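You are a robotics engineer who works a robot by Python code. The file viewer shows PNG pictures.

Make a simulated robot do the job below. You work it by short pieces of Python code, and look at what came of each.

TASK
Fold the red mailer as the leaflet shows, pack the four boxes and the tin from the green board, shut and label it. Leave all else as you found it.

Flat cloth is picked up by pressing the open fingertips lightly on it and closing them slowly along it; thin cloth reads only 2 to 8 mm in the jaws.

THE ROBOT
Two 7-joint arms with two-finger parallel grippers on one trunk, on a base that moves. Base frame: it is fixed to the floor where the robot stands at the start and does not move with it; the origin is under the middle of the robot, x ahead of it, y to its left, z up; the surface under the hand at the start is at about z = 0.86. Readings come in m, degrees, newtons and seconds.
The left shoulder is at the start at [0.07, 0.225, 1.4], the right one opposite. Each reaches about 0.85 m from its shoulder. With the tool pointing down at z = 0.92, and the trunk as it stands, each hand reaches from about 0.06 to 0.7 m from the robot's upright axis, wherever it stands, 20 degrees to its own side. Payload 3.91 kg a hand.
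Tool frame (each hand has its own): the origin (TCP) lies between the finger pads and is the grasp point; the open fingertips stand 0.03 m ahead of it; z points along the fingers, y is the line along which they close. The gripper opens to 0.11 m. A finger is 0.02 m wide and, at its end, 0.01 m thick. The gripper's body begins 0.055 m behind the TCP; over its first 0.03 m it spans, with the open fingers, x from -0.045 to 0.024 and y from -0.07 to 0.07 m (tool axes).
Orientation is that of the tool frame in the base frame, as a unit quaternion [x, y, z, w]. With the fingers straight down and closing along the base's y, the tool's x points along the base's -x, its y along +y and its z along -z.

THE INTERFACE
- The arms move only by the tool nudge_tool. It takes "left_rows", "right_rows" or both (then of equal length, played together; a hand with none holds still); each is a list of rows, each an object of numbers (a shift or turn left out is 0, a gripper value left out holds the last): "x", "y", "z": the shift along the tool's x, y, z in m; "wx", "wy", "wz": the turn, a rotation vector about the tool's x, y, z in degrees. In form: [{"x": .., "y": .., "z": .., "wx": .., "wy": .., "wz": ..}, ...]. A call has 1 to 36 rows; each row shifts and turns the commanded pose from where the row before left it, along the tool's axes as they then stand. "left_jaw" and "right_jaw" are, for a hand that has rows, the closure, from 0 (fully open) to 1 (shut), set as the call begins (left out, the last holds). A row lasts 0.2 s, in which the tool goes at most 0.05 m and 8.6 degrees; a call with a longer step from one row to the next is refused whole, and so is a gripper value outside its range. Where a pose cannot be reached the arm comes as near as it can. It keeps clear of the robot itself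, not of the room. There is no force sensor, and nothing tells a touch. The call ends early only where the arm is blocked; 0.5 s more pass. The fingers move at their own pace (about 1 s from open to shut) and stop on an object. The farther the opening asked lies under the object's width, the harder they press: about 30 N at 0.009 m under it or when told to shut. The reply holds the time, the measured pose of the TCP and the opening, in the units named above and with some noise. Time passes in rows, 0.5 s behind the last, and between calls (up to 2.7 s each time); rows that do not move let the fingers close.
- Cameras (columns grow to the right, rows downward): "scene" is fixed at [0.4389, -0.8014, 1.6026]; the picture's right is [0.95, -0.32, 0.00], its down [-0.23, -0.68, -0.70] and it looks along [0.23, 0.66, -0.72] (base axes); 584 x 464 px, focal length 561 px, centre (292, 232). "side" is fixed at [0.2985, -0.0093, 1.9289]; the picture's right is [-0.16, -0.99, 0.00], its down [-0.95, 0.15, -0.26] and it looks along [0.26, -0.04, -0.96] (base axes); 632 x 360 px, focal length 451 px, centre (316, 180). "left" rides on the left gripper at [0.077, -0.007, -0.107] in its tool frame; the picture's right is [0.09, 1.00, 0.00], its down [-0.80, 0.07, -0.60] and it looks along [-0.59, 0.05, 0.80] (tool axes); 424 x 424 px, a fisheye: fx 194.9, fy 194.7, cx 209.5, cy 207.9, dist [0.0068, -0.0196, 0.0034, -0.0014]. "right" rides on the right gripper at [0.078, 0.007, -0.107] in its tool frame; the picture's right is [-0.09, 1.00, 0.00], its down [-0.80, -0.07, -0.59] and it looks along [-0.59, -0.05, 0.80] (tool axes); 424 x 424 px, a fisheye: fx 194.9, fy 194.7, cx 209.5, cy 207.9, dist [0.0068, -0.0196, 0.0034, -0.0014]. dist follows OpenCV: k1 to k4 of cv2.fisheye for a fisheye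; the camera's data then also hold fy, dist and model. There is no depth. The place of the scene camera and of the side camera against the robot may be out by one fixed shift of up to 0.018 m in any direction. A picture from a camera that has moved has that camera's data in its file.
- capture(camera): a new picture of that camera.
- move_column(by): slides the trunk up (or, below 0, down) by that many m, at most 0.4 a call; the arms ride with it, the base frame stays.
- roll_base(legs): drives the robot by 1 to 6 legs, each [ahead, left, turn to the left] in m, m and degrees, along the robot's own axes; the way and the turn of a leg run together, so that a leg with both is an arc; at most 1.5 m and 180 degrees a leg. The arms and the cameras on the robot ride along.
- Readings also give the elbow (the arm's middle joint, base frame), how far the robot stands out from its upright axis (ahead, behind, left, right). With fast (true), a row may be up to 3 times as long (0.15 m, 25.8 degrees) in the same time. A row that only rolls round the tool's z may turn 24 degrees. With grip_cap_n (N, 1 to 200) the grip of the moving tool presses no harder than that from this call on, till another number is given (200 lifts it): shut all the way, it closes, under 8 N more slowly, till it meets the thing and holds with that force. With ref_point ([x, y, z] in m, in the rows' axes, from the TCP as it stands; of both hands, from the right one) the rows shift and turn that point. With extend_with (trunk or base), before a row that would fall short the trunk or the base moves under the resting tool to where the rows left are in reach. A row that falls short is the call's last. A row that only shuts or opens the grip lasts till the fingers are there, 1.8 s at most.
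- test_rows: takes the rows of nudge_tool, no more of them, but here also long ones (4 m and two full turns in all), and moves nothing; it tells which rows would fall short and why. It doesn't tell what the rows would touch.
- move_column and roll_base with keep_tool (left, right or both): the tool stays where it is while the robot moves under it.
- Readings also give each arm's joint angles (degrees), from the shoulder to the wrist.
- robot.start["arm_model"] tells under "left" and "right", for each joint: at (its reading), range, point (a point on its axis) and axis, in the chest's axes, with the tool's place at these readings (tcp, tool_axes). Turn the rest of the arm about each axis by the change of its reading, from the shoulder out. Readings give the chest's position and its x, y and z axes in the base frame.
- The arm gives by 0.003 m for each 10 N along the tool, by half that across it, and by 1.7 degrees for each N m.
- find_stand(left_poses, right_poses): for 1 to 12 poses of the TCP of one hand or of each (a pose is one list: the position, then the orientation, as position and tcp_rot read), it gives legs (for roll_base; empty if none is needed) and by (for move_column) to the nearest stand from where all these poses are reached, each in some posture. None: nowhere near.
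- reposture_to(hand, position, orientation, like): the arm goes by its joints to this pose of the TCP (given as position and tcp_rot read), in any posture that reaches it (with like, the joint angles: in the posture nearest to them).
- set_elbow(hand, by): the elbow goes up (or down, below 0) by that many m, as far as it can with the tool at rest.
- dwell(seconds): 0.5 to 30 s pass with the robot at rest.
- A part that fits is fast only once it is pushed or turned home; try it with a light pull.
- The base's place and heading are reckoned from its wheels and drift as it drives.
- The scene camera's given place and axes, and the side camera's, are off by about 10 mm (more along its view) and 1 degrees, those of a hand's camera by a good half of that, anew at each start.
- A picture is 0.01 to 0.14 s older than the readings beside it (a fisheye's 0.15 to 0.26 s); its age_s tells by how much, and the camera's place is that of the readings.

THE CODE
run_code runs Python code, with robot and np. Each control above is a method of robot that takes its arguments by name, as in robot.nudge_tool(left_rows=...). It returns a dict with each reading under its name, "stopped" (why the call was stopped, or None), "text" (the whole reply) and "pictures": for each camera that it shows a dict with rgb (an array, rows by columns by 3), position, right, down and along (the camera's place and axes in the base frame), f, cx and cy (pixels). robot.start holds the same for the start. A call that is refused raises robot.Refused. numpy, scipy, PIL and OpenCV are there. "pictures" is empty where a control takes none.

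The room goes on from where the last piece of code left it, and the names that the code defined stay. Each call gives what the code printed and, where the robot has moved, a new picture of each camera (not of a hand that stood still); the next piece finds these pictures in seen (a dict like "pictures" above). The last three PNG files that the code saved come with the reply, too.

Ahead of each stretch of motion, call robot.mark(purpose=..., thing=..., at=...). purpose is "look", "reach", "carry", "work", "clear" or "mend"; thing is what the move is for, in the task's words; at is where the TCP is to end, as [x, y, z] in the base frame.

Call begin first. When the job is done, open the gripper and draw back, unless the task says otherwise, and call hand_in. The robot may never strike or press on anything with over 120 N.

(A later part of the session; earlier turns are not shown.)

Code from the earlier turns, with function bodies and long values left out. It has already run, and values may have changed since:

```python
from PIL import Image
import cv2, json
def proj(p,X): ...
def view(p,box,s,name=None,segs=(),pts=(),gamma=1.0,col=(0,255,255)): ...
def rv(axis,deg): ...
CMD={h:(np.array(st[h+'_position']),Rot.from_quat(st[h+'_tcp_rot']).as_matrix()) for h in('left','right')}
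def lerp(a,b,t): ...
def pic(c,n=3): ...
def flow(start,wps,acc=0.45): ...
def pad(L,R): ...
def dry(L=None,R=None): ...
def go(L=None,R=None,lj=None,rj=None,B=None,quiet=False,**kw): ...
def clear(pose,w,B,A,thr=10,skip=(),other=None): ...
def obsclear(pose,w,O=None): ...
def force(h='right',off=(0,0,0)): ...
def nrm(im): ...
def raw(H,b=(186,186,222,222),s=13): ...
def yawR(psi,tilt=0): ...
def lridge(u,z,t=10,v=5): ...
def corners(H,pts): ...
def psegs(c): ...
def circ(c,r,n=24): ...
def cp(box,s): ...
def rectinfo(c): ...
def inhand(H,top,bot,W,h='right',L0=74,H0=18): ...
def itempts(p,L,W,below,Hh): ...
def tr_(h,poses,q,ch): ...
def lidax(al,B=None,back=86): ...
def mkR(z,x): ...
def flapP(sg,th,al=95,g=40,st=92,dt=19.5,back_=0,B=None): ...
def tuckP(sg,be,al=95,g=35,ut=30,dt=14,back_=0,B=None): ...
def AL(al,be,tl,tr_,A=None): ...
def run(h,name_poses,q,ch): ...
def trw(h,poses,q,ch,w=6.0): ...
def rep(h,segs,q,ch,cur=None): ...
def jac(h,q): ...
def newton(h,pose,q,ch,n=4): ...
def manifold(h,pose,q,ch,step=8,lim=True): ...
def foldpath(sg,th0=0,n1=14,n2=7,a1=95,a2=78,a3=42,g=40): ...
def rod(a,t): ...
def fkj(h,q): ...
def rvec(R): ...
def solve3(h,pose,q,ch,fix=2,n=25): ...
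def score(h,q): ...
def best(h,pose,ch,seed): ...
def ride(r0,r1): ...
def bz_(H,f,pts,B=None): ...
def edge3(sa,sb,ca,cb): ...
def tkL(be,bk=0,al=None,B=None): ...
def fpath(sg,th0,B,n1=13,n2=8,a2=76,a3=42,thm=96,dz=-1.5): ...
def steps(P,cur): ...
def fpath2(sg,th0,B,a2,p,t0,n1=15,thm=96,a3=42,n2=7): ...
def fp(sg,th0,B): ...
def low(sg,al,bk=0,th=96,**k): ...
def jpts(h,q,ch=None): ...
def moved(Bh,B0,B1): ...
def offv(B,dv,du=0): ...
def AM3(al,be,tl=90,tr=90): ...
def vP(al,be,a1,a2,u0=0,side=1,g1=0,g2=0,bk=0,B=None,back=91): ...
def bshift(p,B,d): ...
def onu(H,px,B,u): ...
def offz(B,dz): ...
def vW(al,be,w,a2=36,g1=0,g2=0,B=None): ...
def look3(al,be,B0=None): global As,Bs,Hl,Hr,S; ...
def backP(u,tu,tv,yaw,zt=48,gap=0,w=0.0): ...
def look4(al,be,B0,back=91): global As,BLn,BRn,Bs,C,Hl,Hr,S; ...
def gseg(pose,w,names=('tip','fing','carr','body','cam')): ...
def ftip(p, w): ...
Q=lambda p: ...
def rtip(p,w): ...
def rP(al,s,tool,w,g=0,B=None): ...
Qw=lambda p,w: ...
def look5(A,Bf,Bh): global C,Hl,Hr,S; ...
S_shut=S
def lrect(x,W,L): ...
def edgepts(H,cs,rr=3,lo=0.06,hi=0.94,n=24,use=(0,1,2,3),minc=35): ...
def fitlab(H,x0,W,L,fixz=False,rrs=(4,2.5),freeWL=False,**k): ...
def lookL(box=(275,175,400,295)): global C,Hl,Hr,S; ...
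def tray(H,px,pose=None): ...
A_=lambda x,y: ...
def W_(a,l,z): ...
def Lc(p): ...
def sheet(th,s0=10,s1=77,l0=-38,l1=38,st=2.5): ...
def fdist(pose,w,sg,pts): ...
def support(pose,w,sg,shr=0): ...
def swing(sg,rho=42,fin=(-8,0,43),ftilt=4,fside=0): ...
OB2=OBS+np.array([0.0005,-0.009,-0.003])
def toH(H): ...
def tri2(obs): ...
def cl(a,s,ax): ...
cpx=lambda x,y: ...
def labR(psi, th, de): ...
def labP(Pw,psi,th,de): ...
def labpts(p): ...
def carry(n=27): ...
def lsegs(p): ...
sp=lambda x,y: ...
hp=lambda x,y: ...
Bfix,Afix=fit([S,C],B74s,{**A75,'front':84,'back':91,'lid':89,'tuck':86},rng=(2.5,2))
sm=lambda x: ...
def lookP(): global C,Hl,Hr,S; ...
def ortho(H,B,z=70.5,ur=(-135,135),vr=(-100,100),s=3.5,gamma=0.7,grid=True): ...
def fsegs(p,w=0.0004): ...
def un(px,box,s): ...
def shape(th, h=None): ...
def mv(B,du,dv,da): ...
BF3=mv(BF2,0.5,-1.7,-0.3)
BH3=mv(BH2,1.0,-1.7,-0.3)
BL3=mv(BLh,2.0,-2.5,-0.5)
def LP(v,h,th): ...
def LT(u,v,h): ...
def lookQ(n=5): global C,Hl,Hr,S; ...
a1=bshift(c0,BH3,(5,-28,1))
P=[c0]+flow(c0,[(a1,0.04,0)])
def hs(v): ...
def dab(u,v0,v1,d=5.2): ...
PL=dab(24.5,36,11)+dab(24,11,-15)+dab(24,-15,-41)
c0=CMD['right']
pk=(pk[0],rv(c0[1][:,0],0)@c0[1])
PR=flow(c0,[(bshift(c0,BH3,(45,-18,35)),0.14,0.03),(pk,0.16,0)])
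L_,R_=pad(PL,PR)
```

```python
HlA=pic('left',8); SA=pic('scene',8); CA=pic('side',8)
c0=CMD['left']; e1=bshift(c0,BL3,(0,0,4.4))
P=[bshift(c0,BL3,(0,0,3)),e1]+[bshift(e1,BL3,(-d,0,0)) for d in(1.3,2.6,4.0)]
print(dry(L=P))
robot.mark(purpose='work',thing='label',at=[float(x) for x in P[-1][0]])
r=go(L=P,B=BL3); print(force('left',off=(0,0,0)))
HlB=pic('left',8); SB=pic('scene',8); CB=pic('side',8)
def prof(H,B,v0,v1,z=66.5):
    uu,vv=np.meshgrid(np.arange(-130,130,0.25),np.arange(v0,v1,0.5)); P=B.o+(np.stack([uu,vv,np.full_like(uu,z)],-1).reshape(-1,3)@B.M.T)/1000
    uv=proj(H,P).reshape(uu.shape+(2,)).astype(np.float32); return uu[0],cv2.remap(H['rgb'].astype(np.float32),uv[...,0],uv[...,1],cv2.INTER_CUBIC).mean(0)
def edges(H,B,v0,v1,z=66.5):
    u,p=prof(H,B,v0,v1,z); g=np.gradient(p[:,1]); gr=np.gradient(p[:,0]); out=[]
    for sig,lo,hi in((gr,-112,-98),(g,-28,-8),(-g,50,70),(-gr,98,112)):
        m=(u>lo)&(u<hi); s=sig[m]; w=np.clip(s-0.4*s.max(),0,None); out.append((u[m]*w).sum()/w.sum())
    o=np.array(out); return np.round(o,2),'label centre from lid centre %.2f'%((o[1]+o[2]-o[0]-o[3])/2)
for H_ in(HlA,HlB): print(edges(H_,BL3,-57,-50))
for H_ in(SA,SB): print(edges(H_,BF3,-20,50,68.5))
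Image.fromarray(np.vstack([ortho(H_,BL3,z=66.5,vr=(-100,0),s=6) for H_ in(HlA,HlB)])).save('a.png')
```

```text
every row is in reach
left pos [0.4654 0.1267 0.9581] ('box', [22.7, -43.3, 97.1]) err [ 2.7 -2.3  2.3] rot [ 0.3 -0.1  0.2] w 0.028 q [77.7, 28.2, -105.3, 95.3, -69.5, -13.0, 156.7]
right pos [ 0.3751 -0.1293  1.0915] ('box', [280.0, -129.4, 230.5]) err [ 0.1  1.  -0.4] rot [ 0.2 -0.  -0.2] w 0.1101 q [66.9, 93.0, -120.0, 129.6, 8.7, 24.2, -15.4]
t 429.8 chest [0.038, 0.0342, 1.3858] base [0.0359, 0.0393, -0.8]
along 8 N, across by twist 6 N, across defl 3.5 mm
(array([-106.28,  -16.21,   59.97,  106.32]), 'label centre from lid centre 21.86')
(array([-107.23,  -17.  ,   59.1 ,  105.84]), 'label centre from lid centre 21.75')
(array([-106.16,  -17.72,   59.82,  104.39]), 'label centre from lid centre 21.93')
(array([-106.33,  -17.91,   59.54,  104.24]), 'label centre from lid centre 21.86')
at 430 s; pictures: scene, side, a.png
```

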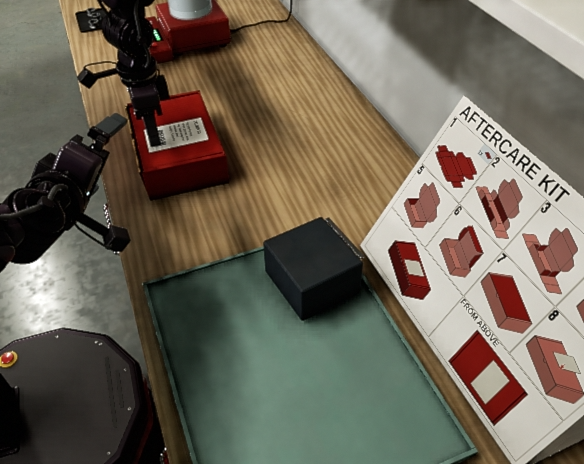

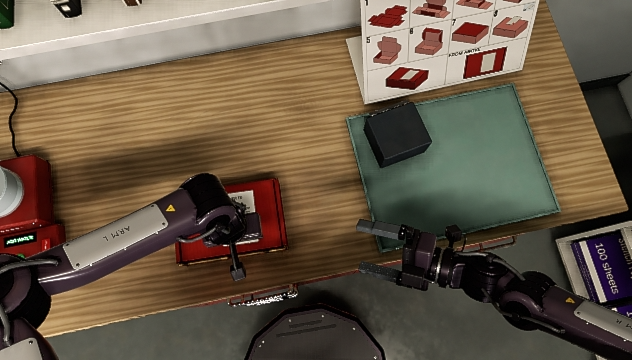

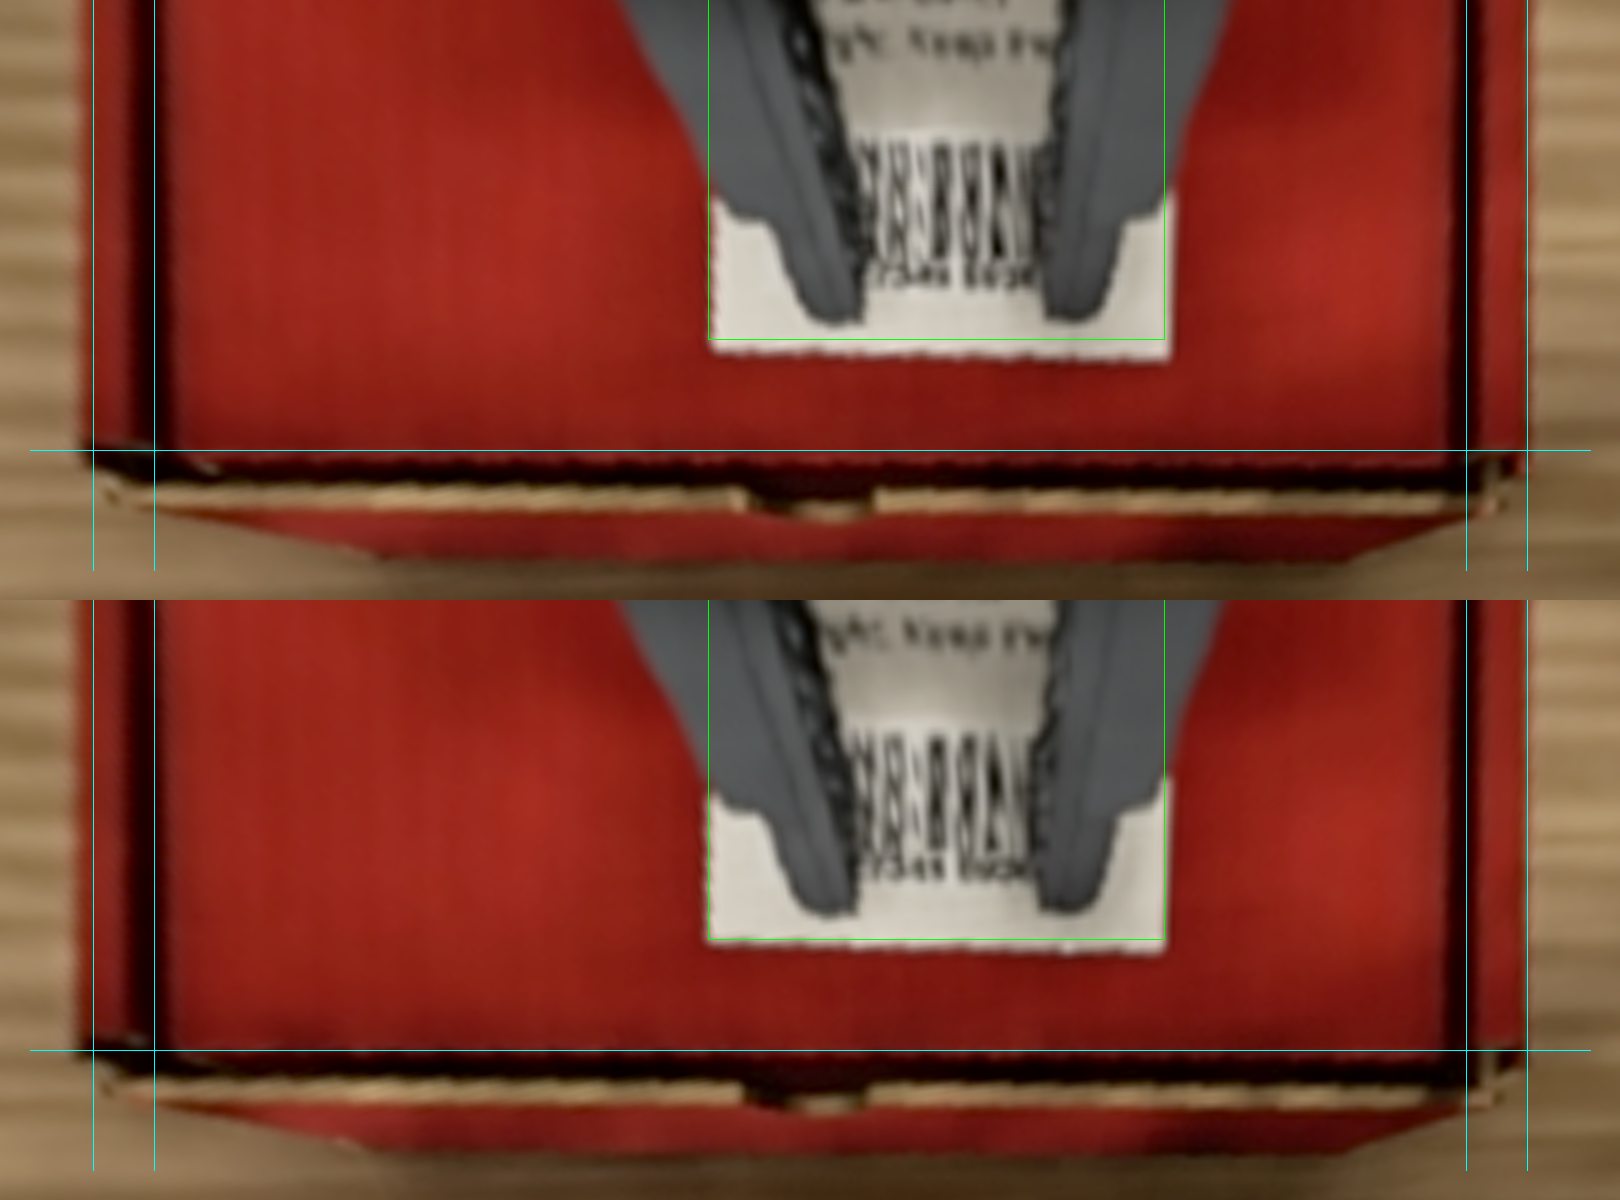

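```python
c0=CMD['left']
P=[bshift(c0,BL3,(-d,0,min(0.8,d*0.5))) for d in(1.2,2.5,3.8,5.0)]
print(dry(L=P))
robot.mark(purpose='work',thing='label',at=[float(x) for x in P[-1][0]])
r=go(L=P,B=BL3); print(force('left',off=(0,0,0)))
HlC=pic('left',8); SC=pic('scene',8); CC=pic('side',8)
for H_ in(HlA,HlB,HlC): print(edges(H_,BL3,-57,-50))
for H_ in(SA,SB,SC): print(edges(H_,BF3,-20,50,68.5))
Image.fromarray(np.vstack([ortho(H_,BL3,z=66.5,vr=(-100,0),s=6) for H_ in(HlB,HlC)])).save('a.png')
```

```text
every row is in reach
left pos [0.4661 0.1342 0.9595] ('box', [15.2, -42.6, 98.5]) err [ 0.2 -1.6  2.9] rot [ 0.3 -0.1  0.1] w 0.0281 q [77.7, 29.3, -105.3, 95.8, -69.4, -13.1, 156.1]
right pos [ 0.3751 -0.1291  1.0916] ('box', [279.8, -129.5, 230.6]) err [-0.1  1.  -0.3] rot [ 0.2 -0.1 -0.2] w 0.1101 q [66.9, 93.1, -120.0, 129.7, 8.7, 24.2, -15.5]
t 431.0 chest [0.0383, 0.0345, 1.3858] base [0.0359, 0.0394, -0.7]
along 10 N, across by twist 7 N, across defl 1.6 mm
(array([-106.28,  -16.21,   59.97,  106.32]), 'label centre from lid centre 21.86')
(array([-107.23,  -17.  ,   59.1 ,  105.84]), 'label centre from lid centre 21.75')
(array([-110.66,  -19.85,   57.03,  104.04]), 'label centre from lid centre 21.90')
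(array([-106.16,  -17.72,   59.82,  104.39]), 'label centre from lid centre 21.93')
(array([-106.33,  -17.91,   59.54,  104.24]), 'label centre from lid centre 21.86')
(array([-107.58,  -19.34,   58.14,  104.13]), 'label centre from lid centre 21.12')
at 431 s; pictures: scene, left, side, a.png
```

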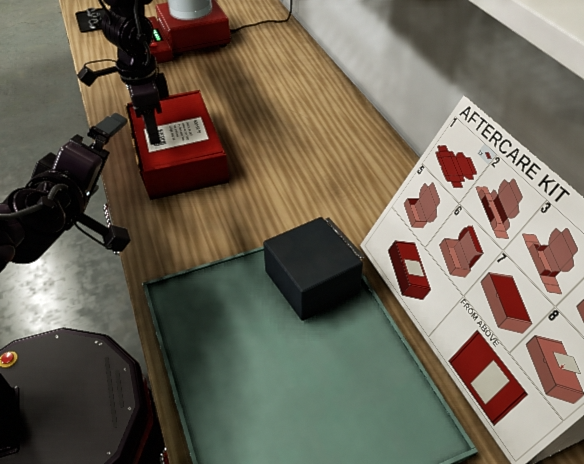

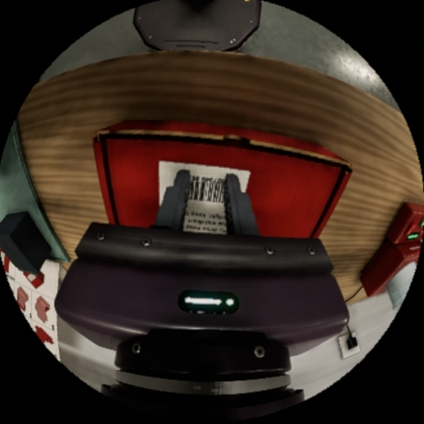

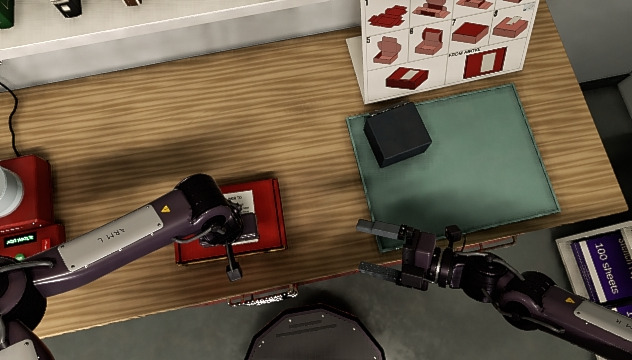

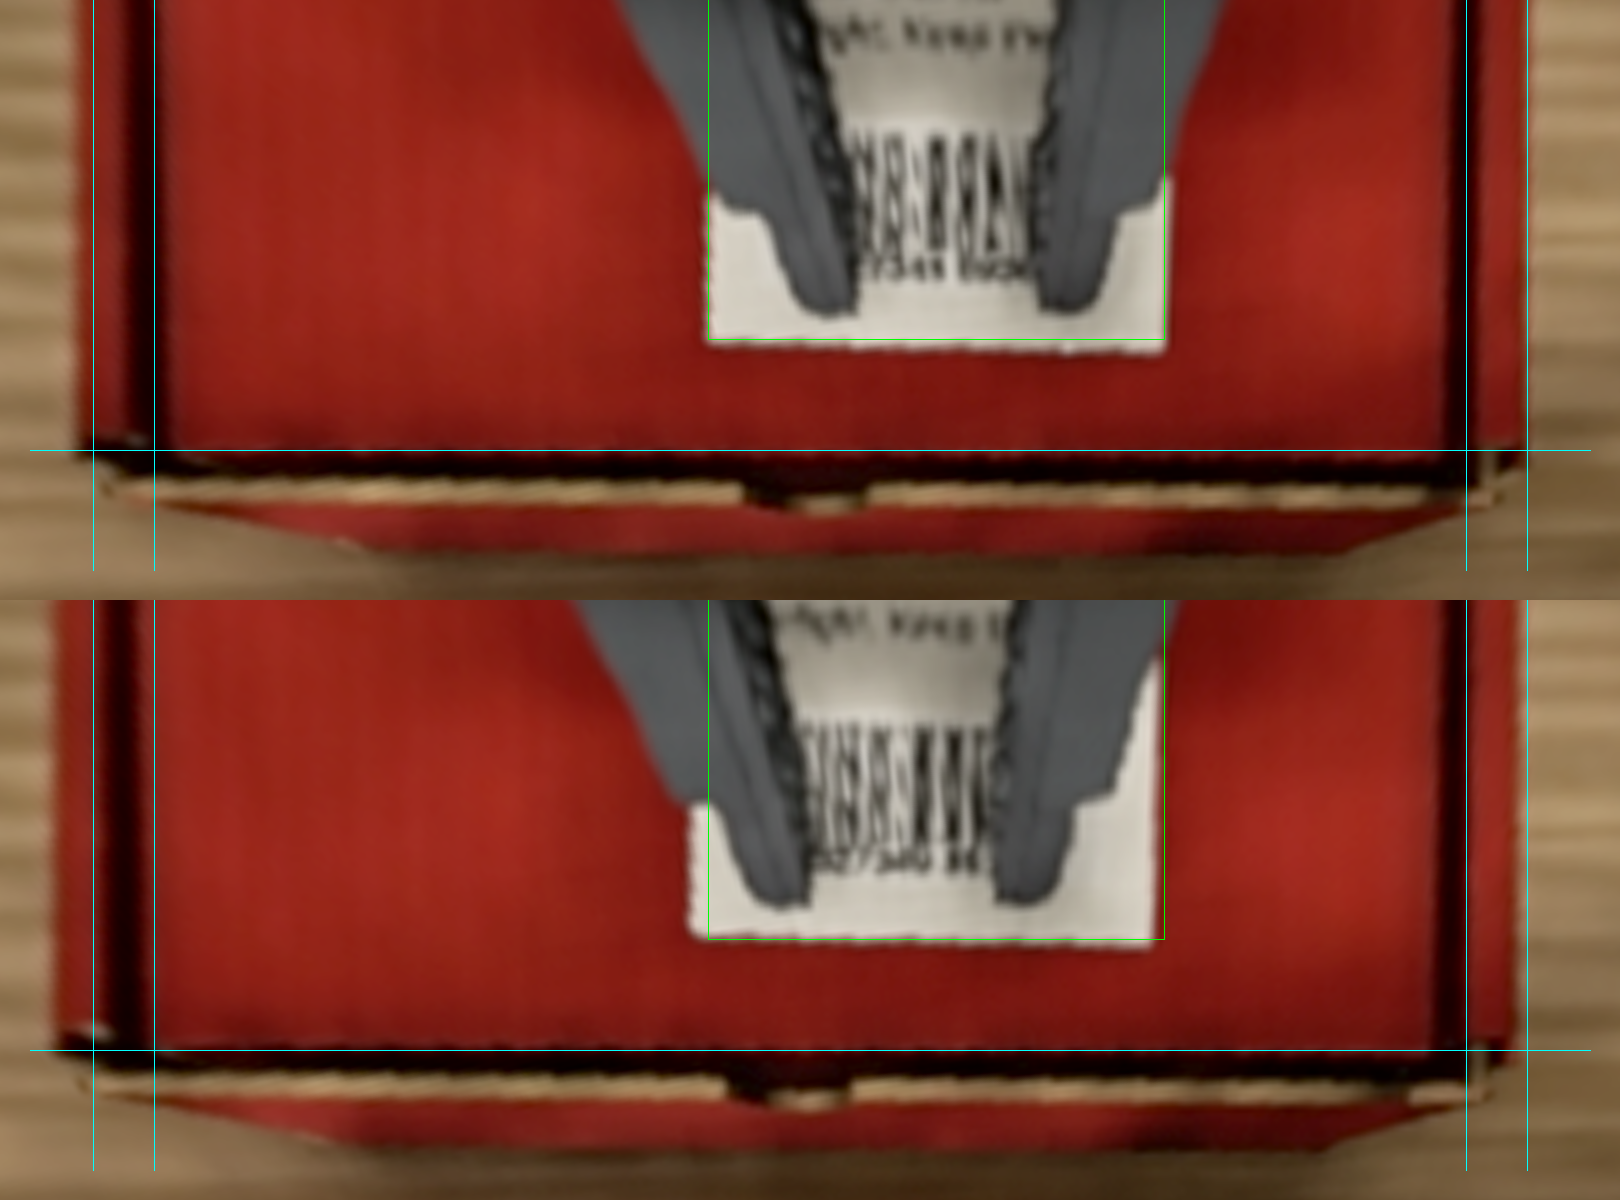

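```python
d=5.2
PL=[LT(16,-41,hs(-41)+5),LT(18,-42,hs(-41)+9),LT(20,-43,hs(-43)+9),LT(20,-43,hs(-43)+6),LT(20,-43,hs(-43)+3),LT(20,-43,hs(-43)-0.5),LT(20,-43,hs(-43)-d+1.2)]+[LT(20,-43,hs(-43)-d)]*3
def dab2(u,v0,v1):
    return [LT(u,v0,hs(v0)+5),LT(u,v0+(v1-v0)*0.3,hs(v0)+11),LT(u,v0+(v1-v0)*0.75,hs(v1)+11),LT(u,v1,hs(v1)+6),LT(u,v1,hs(v1)-0.5),LT(u,v1,hs(v1)-d+1.2)]+[LT(u,v1,hs(v1)-d)]*3
PL+=dab2(20.7,-43,1.5)+dab2(21.5,1.5,46)
print(len(PL),dry(L=PL))
robot.mark(purpose='work',thing='label',at=[float(x) for x in PL[-1][0]])
r=go(L=PL,lj=1-50/110,B=BL3); print(force('left',off=(0,0,0)))
lookQ(4)
```

```text
28 every row is in reach
left pos [0.555  0.1269 0.9609] ('box', [21.1, 46.4, 99.9]) err [-0.4  0.4  6.4] rot [0.4 0.1 0.3] w 0.0499 q [79.5, 20.1, -104.5, 73.6, -69.5, -4.9, 144.4]
right pos [ 0.3743 -0.1283  1.0919] ('box', [279.1, -130.3, 230.9]) err [-0.8  0.2  0. ] rot [ 0.3 -0.  -0.2] w 0.1101 q [67.1, 93.4, -119.8, 129.9, 8.3, 24.3, -15.3]
t 436.6 chest [0.0374, 0.0354, 1.3837] base [0.0359, 0.0395, -0.7]
along 21 N, across by twist 8 N, across defl 0.6 mm
at 437 s; pictures: scene, left, side, a.png, b.png
```

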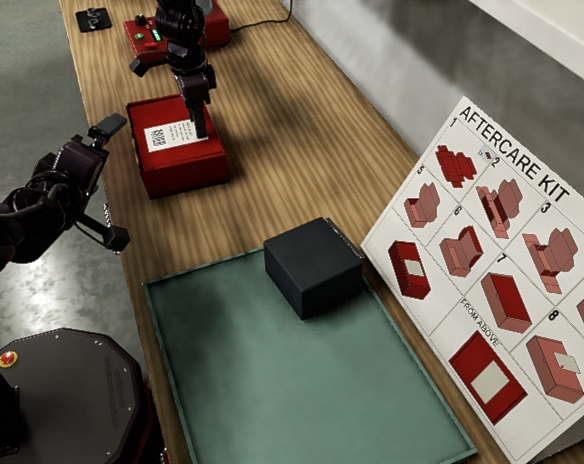

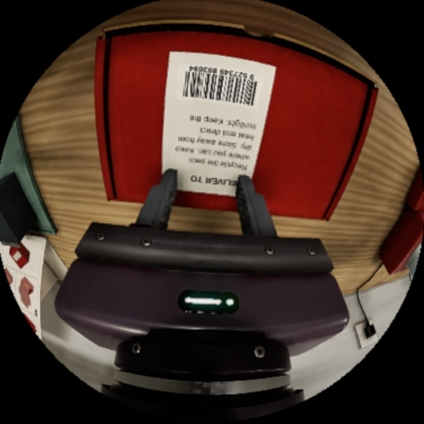

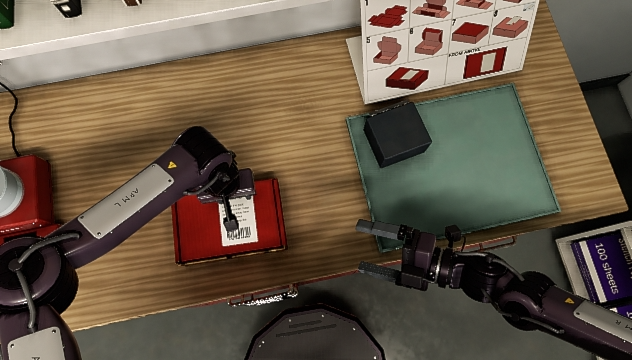

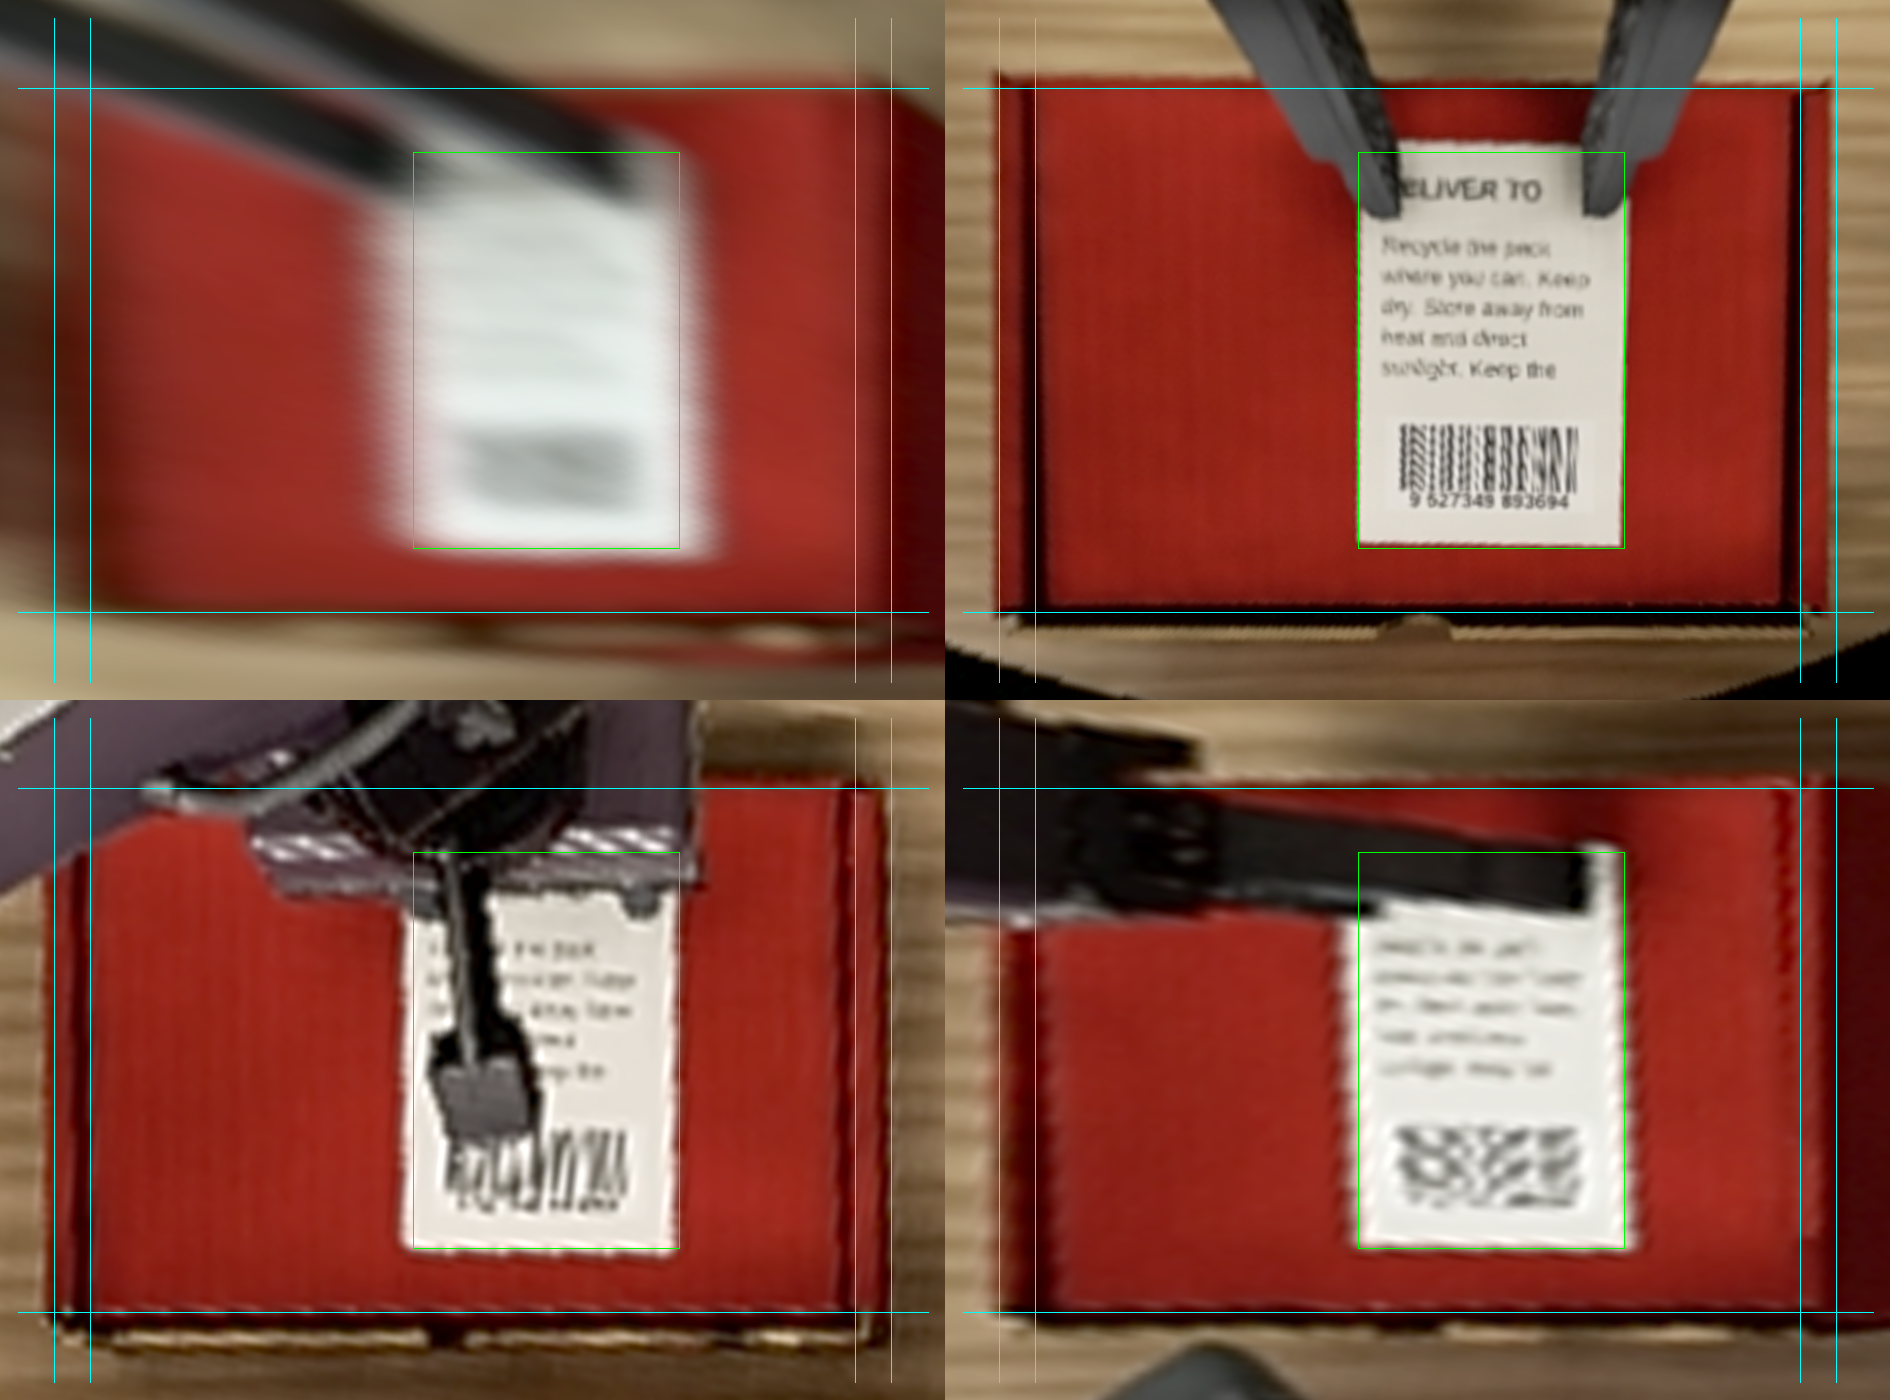

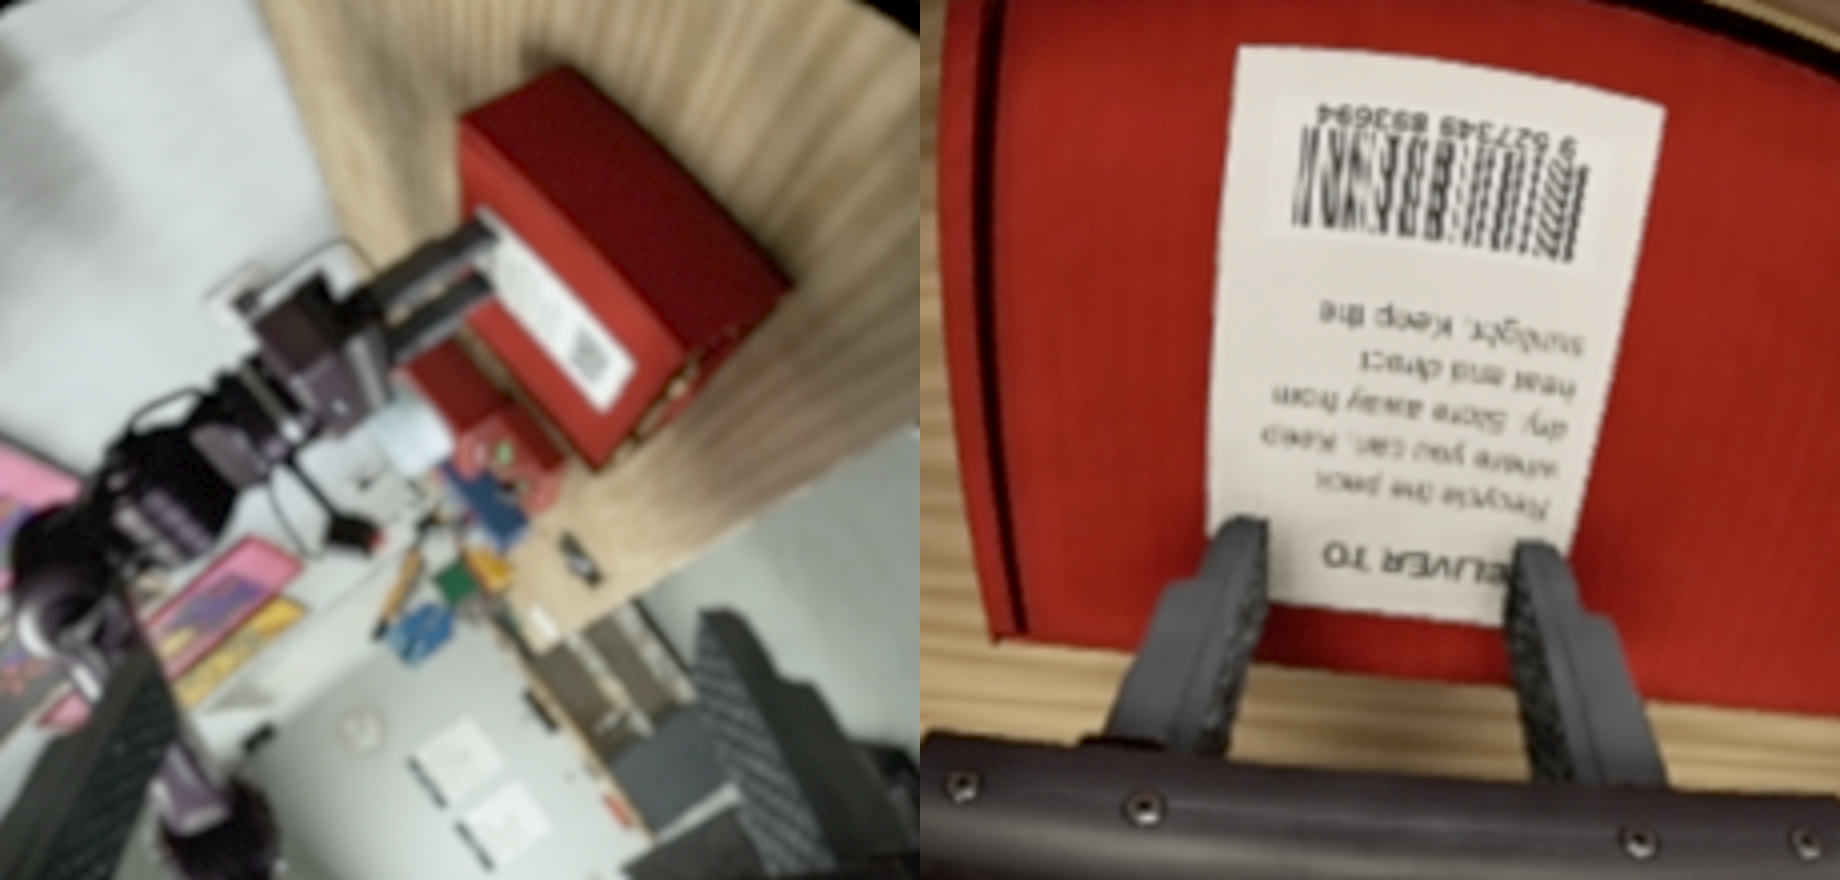

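```python
c0=CMD['left']; u1=bshift(c0,BL3,(0,0,13))
pkL=(np.array([0.42,0.33,1.12]),lerp(c0,(c0[0],np.array([[-0.69380254,0.28561646,0.6611061],[0.16782757,0.95684079,-0.23725433],[-0.70033702,-0.05365583,-0.71179288]])),0.55)[1])
P=[u1]+flow(u1,[(bshift(c0,BL3,(-10,-6,60)),0.15,0.035),(pkL,0.18,0)])
print(len(P),dry(L=P),[clear(p,0.11,BL3,Afix,thr=15) for p in P])
robot.mark(purpose='clear',thing='label',at=[float(x) for x in pkL[0]])
r=go(L=P,lj=0.0,B=BL3)
C=pic('side',8); S=pic('scene',8); Hl=pic('left',6); Hr=pic('right',6)
Image.fromarray(np.vstack([np.hstack([ortho(Hr,BH3,z=68.5),ortho(Hl,BL3,z=68.5)]),np.hstack([ortho(C,BF3,z=68.5),ortho(S,BF3,z=68.5)])])).save('a.png')
Image.fromarray(np.hstack([view(S,(115,80,245,210),6.5,None,gamma=0.7),view(S_shut,(115,80,245,210),6.5,None,gamma=0.7)])).save('b.png')
Image.fromarray(np.hstack([view(Hl,(20,40,220,240),4.5,None,gamma=0.7)[::-1,::-1],view(Hr,(200,25,320,145),7.5,None,gamma=0.6)])).save('c.png')
```

```text
11 every row is in reach [{'tip/lid': 7.5}, {}, {}, {}, {}, {}, {}, {}, {}, {}, {}]
left pos [0.4186 0.3313 1.118 ] ('box', [-181.2, -93.3, 257.0]) err [-1.3 -1.4 -2. ] rot [-0.  -0.   0.2] w 0.11 q [92.6, 94.5, -98.9, 138.0, -63.3, -15.8, 121.9]
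right pos [ 0.3762 -0.1277  1.0921] ('box', [278.4, -128.4, 231.1]) err [-1.5  2.   0.2] rot [ 0.2 -0.  -0.1] w 0.1101 q [67.2, 92.8, -120.1, 129.3, 8.7, 24.3, -15.2]
t 439.3 chest [0.0372, 0.0373, 1.3864] base [0.0359, 0.0394, -0.7]
at 439 s; pictures: scene, left, side, a.png, b.png, c.png
```

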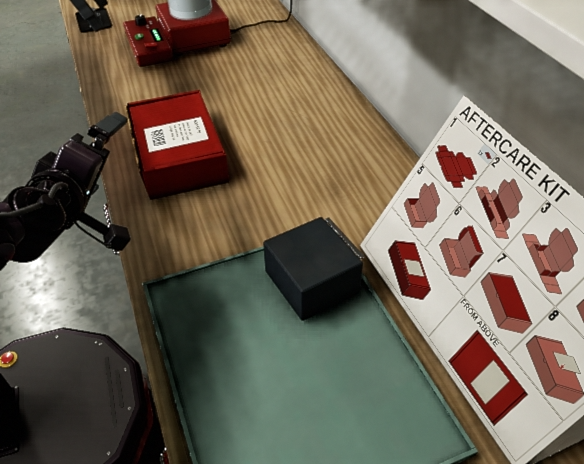

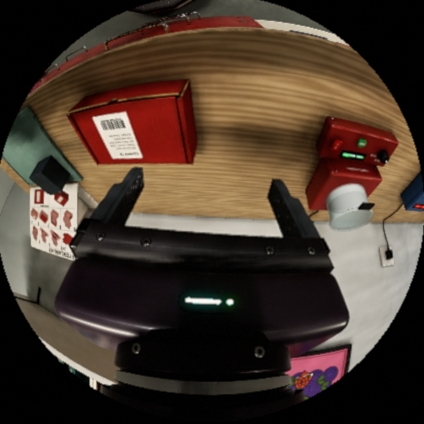

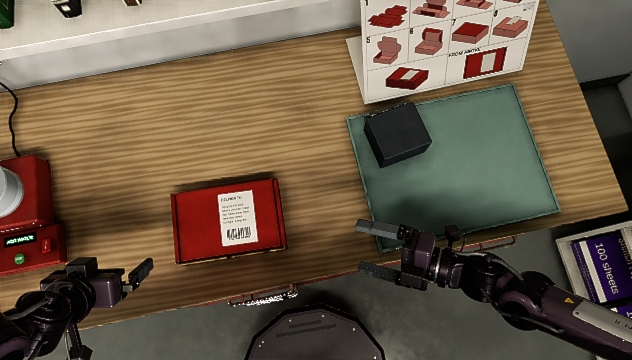

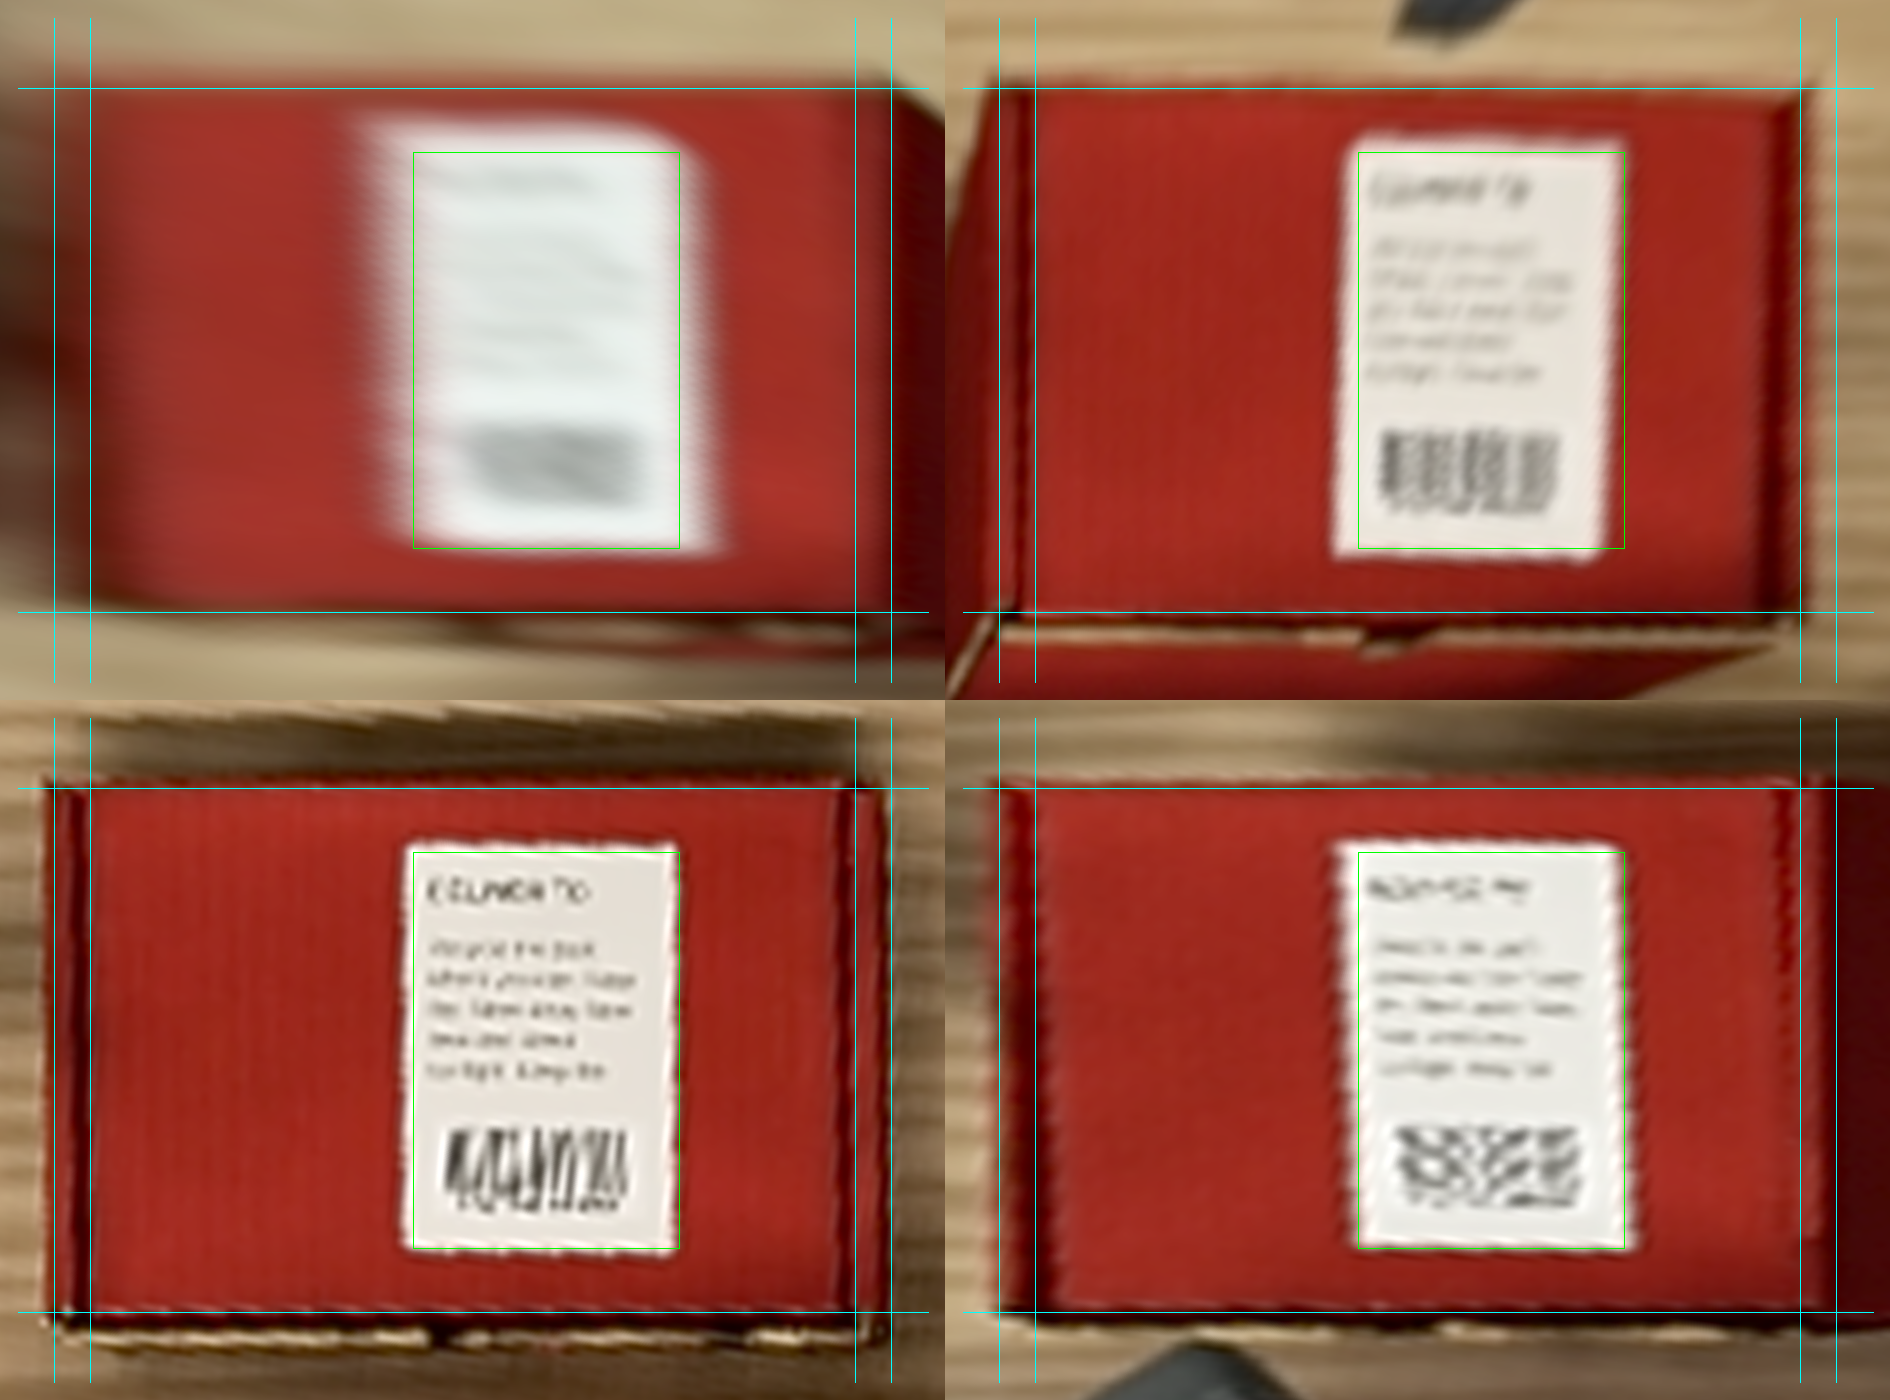

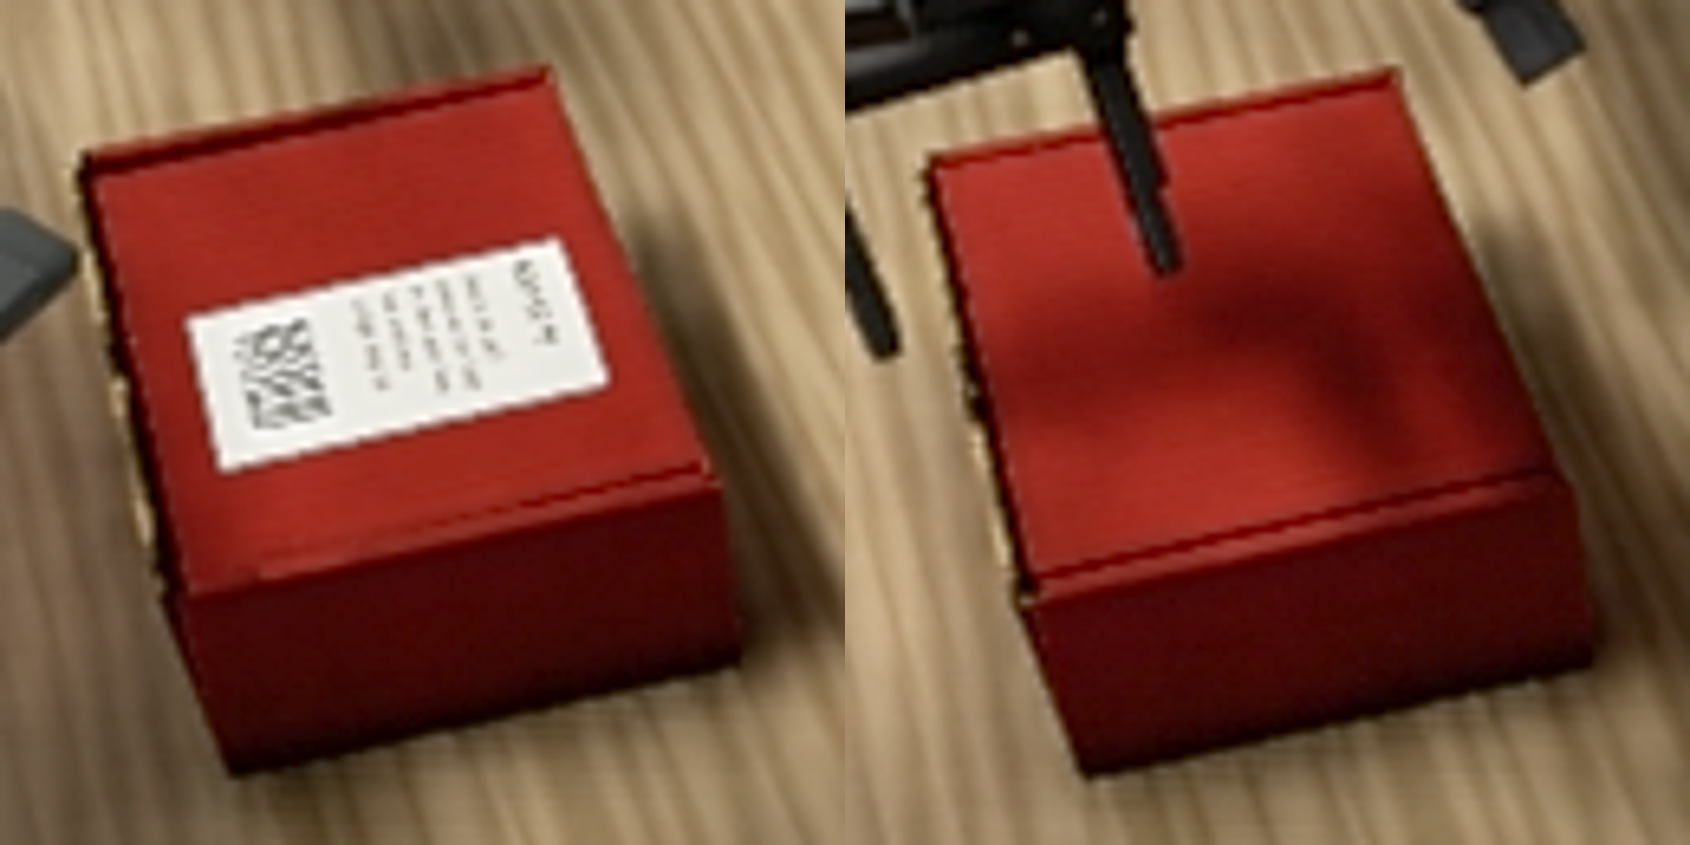

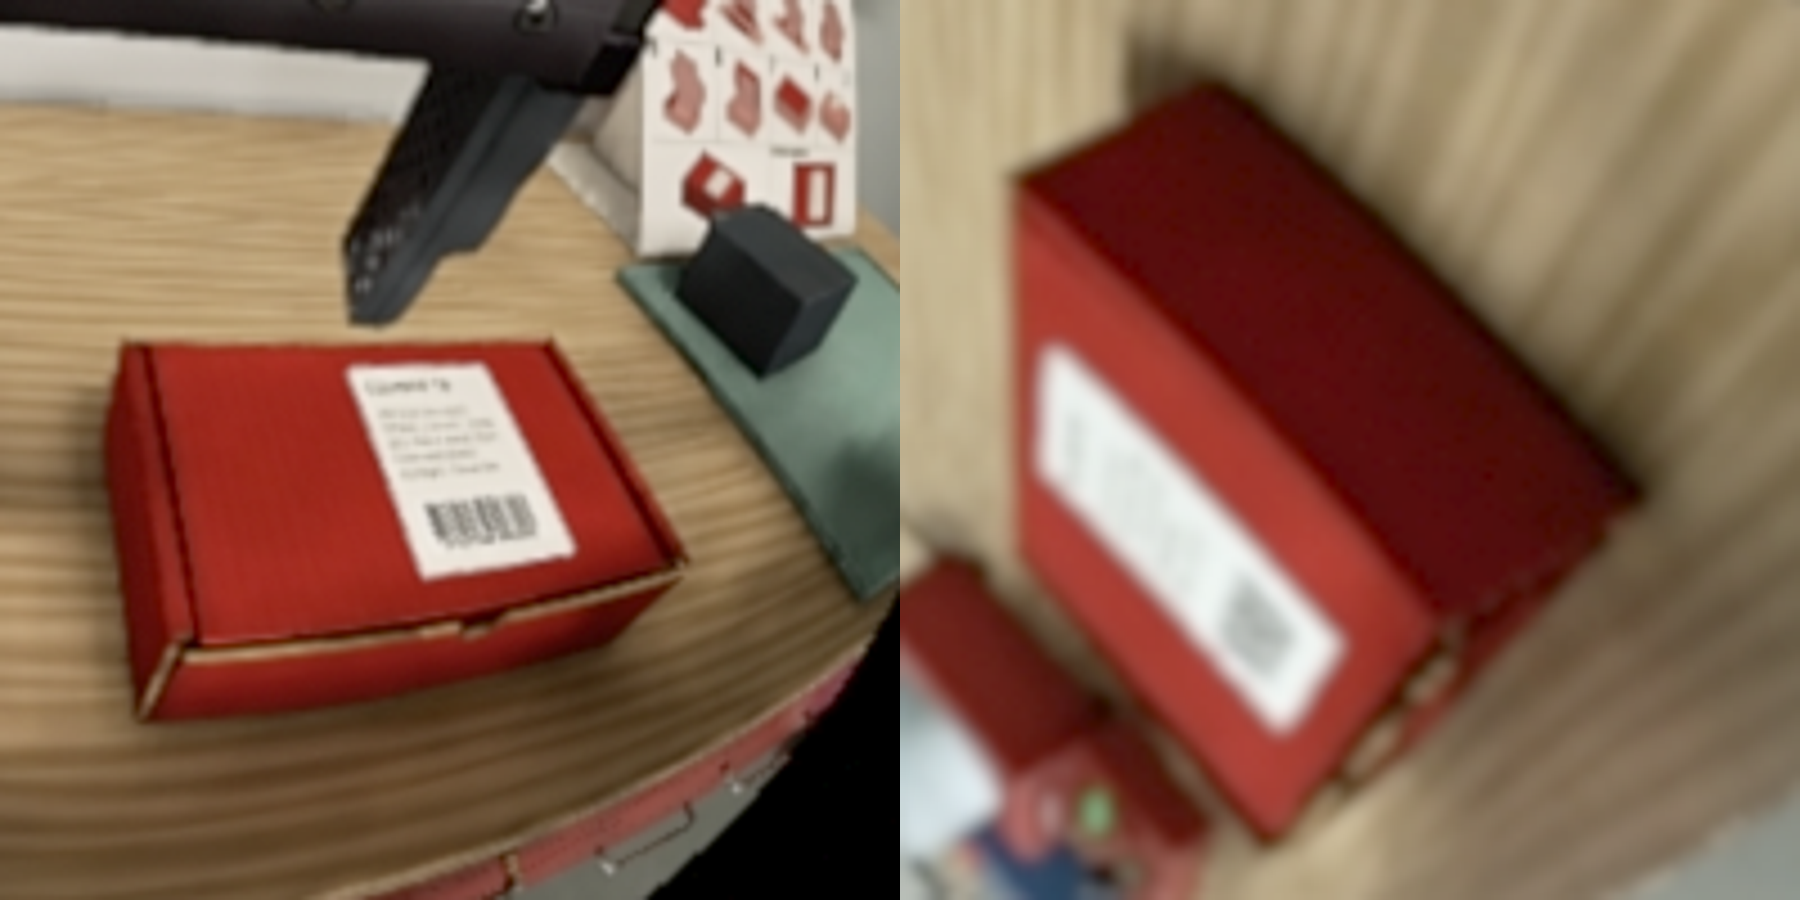

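```python
Sb,Cb=S,C
r=robot.dwell(seconds=3)
S=pic('scene',8); C=pic('side',8)
d=np.abs(S['rgb'].astype(float)-Sb['rgb'])[80:210,115:245].mean(2); print('change in box area: mean %.2f max %.1f'%(d.mean(),cv2.GaussianBlur(d,(0,0),1).max()))
print(edges(C,BF3,-40,40,68.5))
st=robot.start['pictures']
Image.fromarray(np.hstack([st['scene']['rgb'],S['rgb']])).resize((1752,696),Image.BICUBIC).save('a.png')
Image.fromarray(np.vstack([st['side']['rgb'],C['rgb']])).resize((1138,1296),Image.BICUBIC).save('b.png')
```

```text
change in box area: mean 0.72 max 11.9
(array([-109.84,  -19.3 ,   57.49,  104.04]), 'label centre from lid centre 22.00')
at 442 s; pictures: scene, side, a.png, b.png
```

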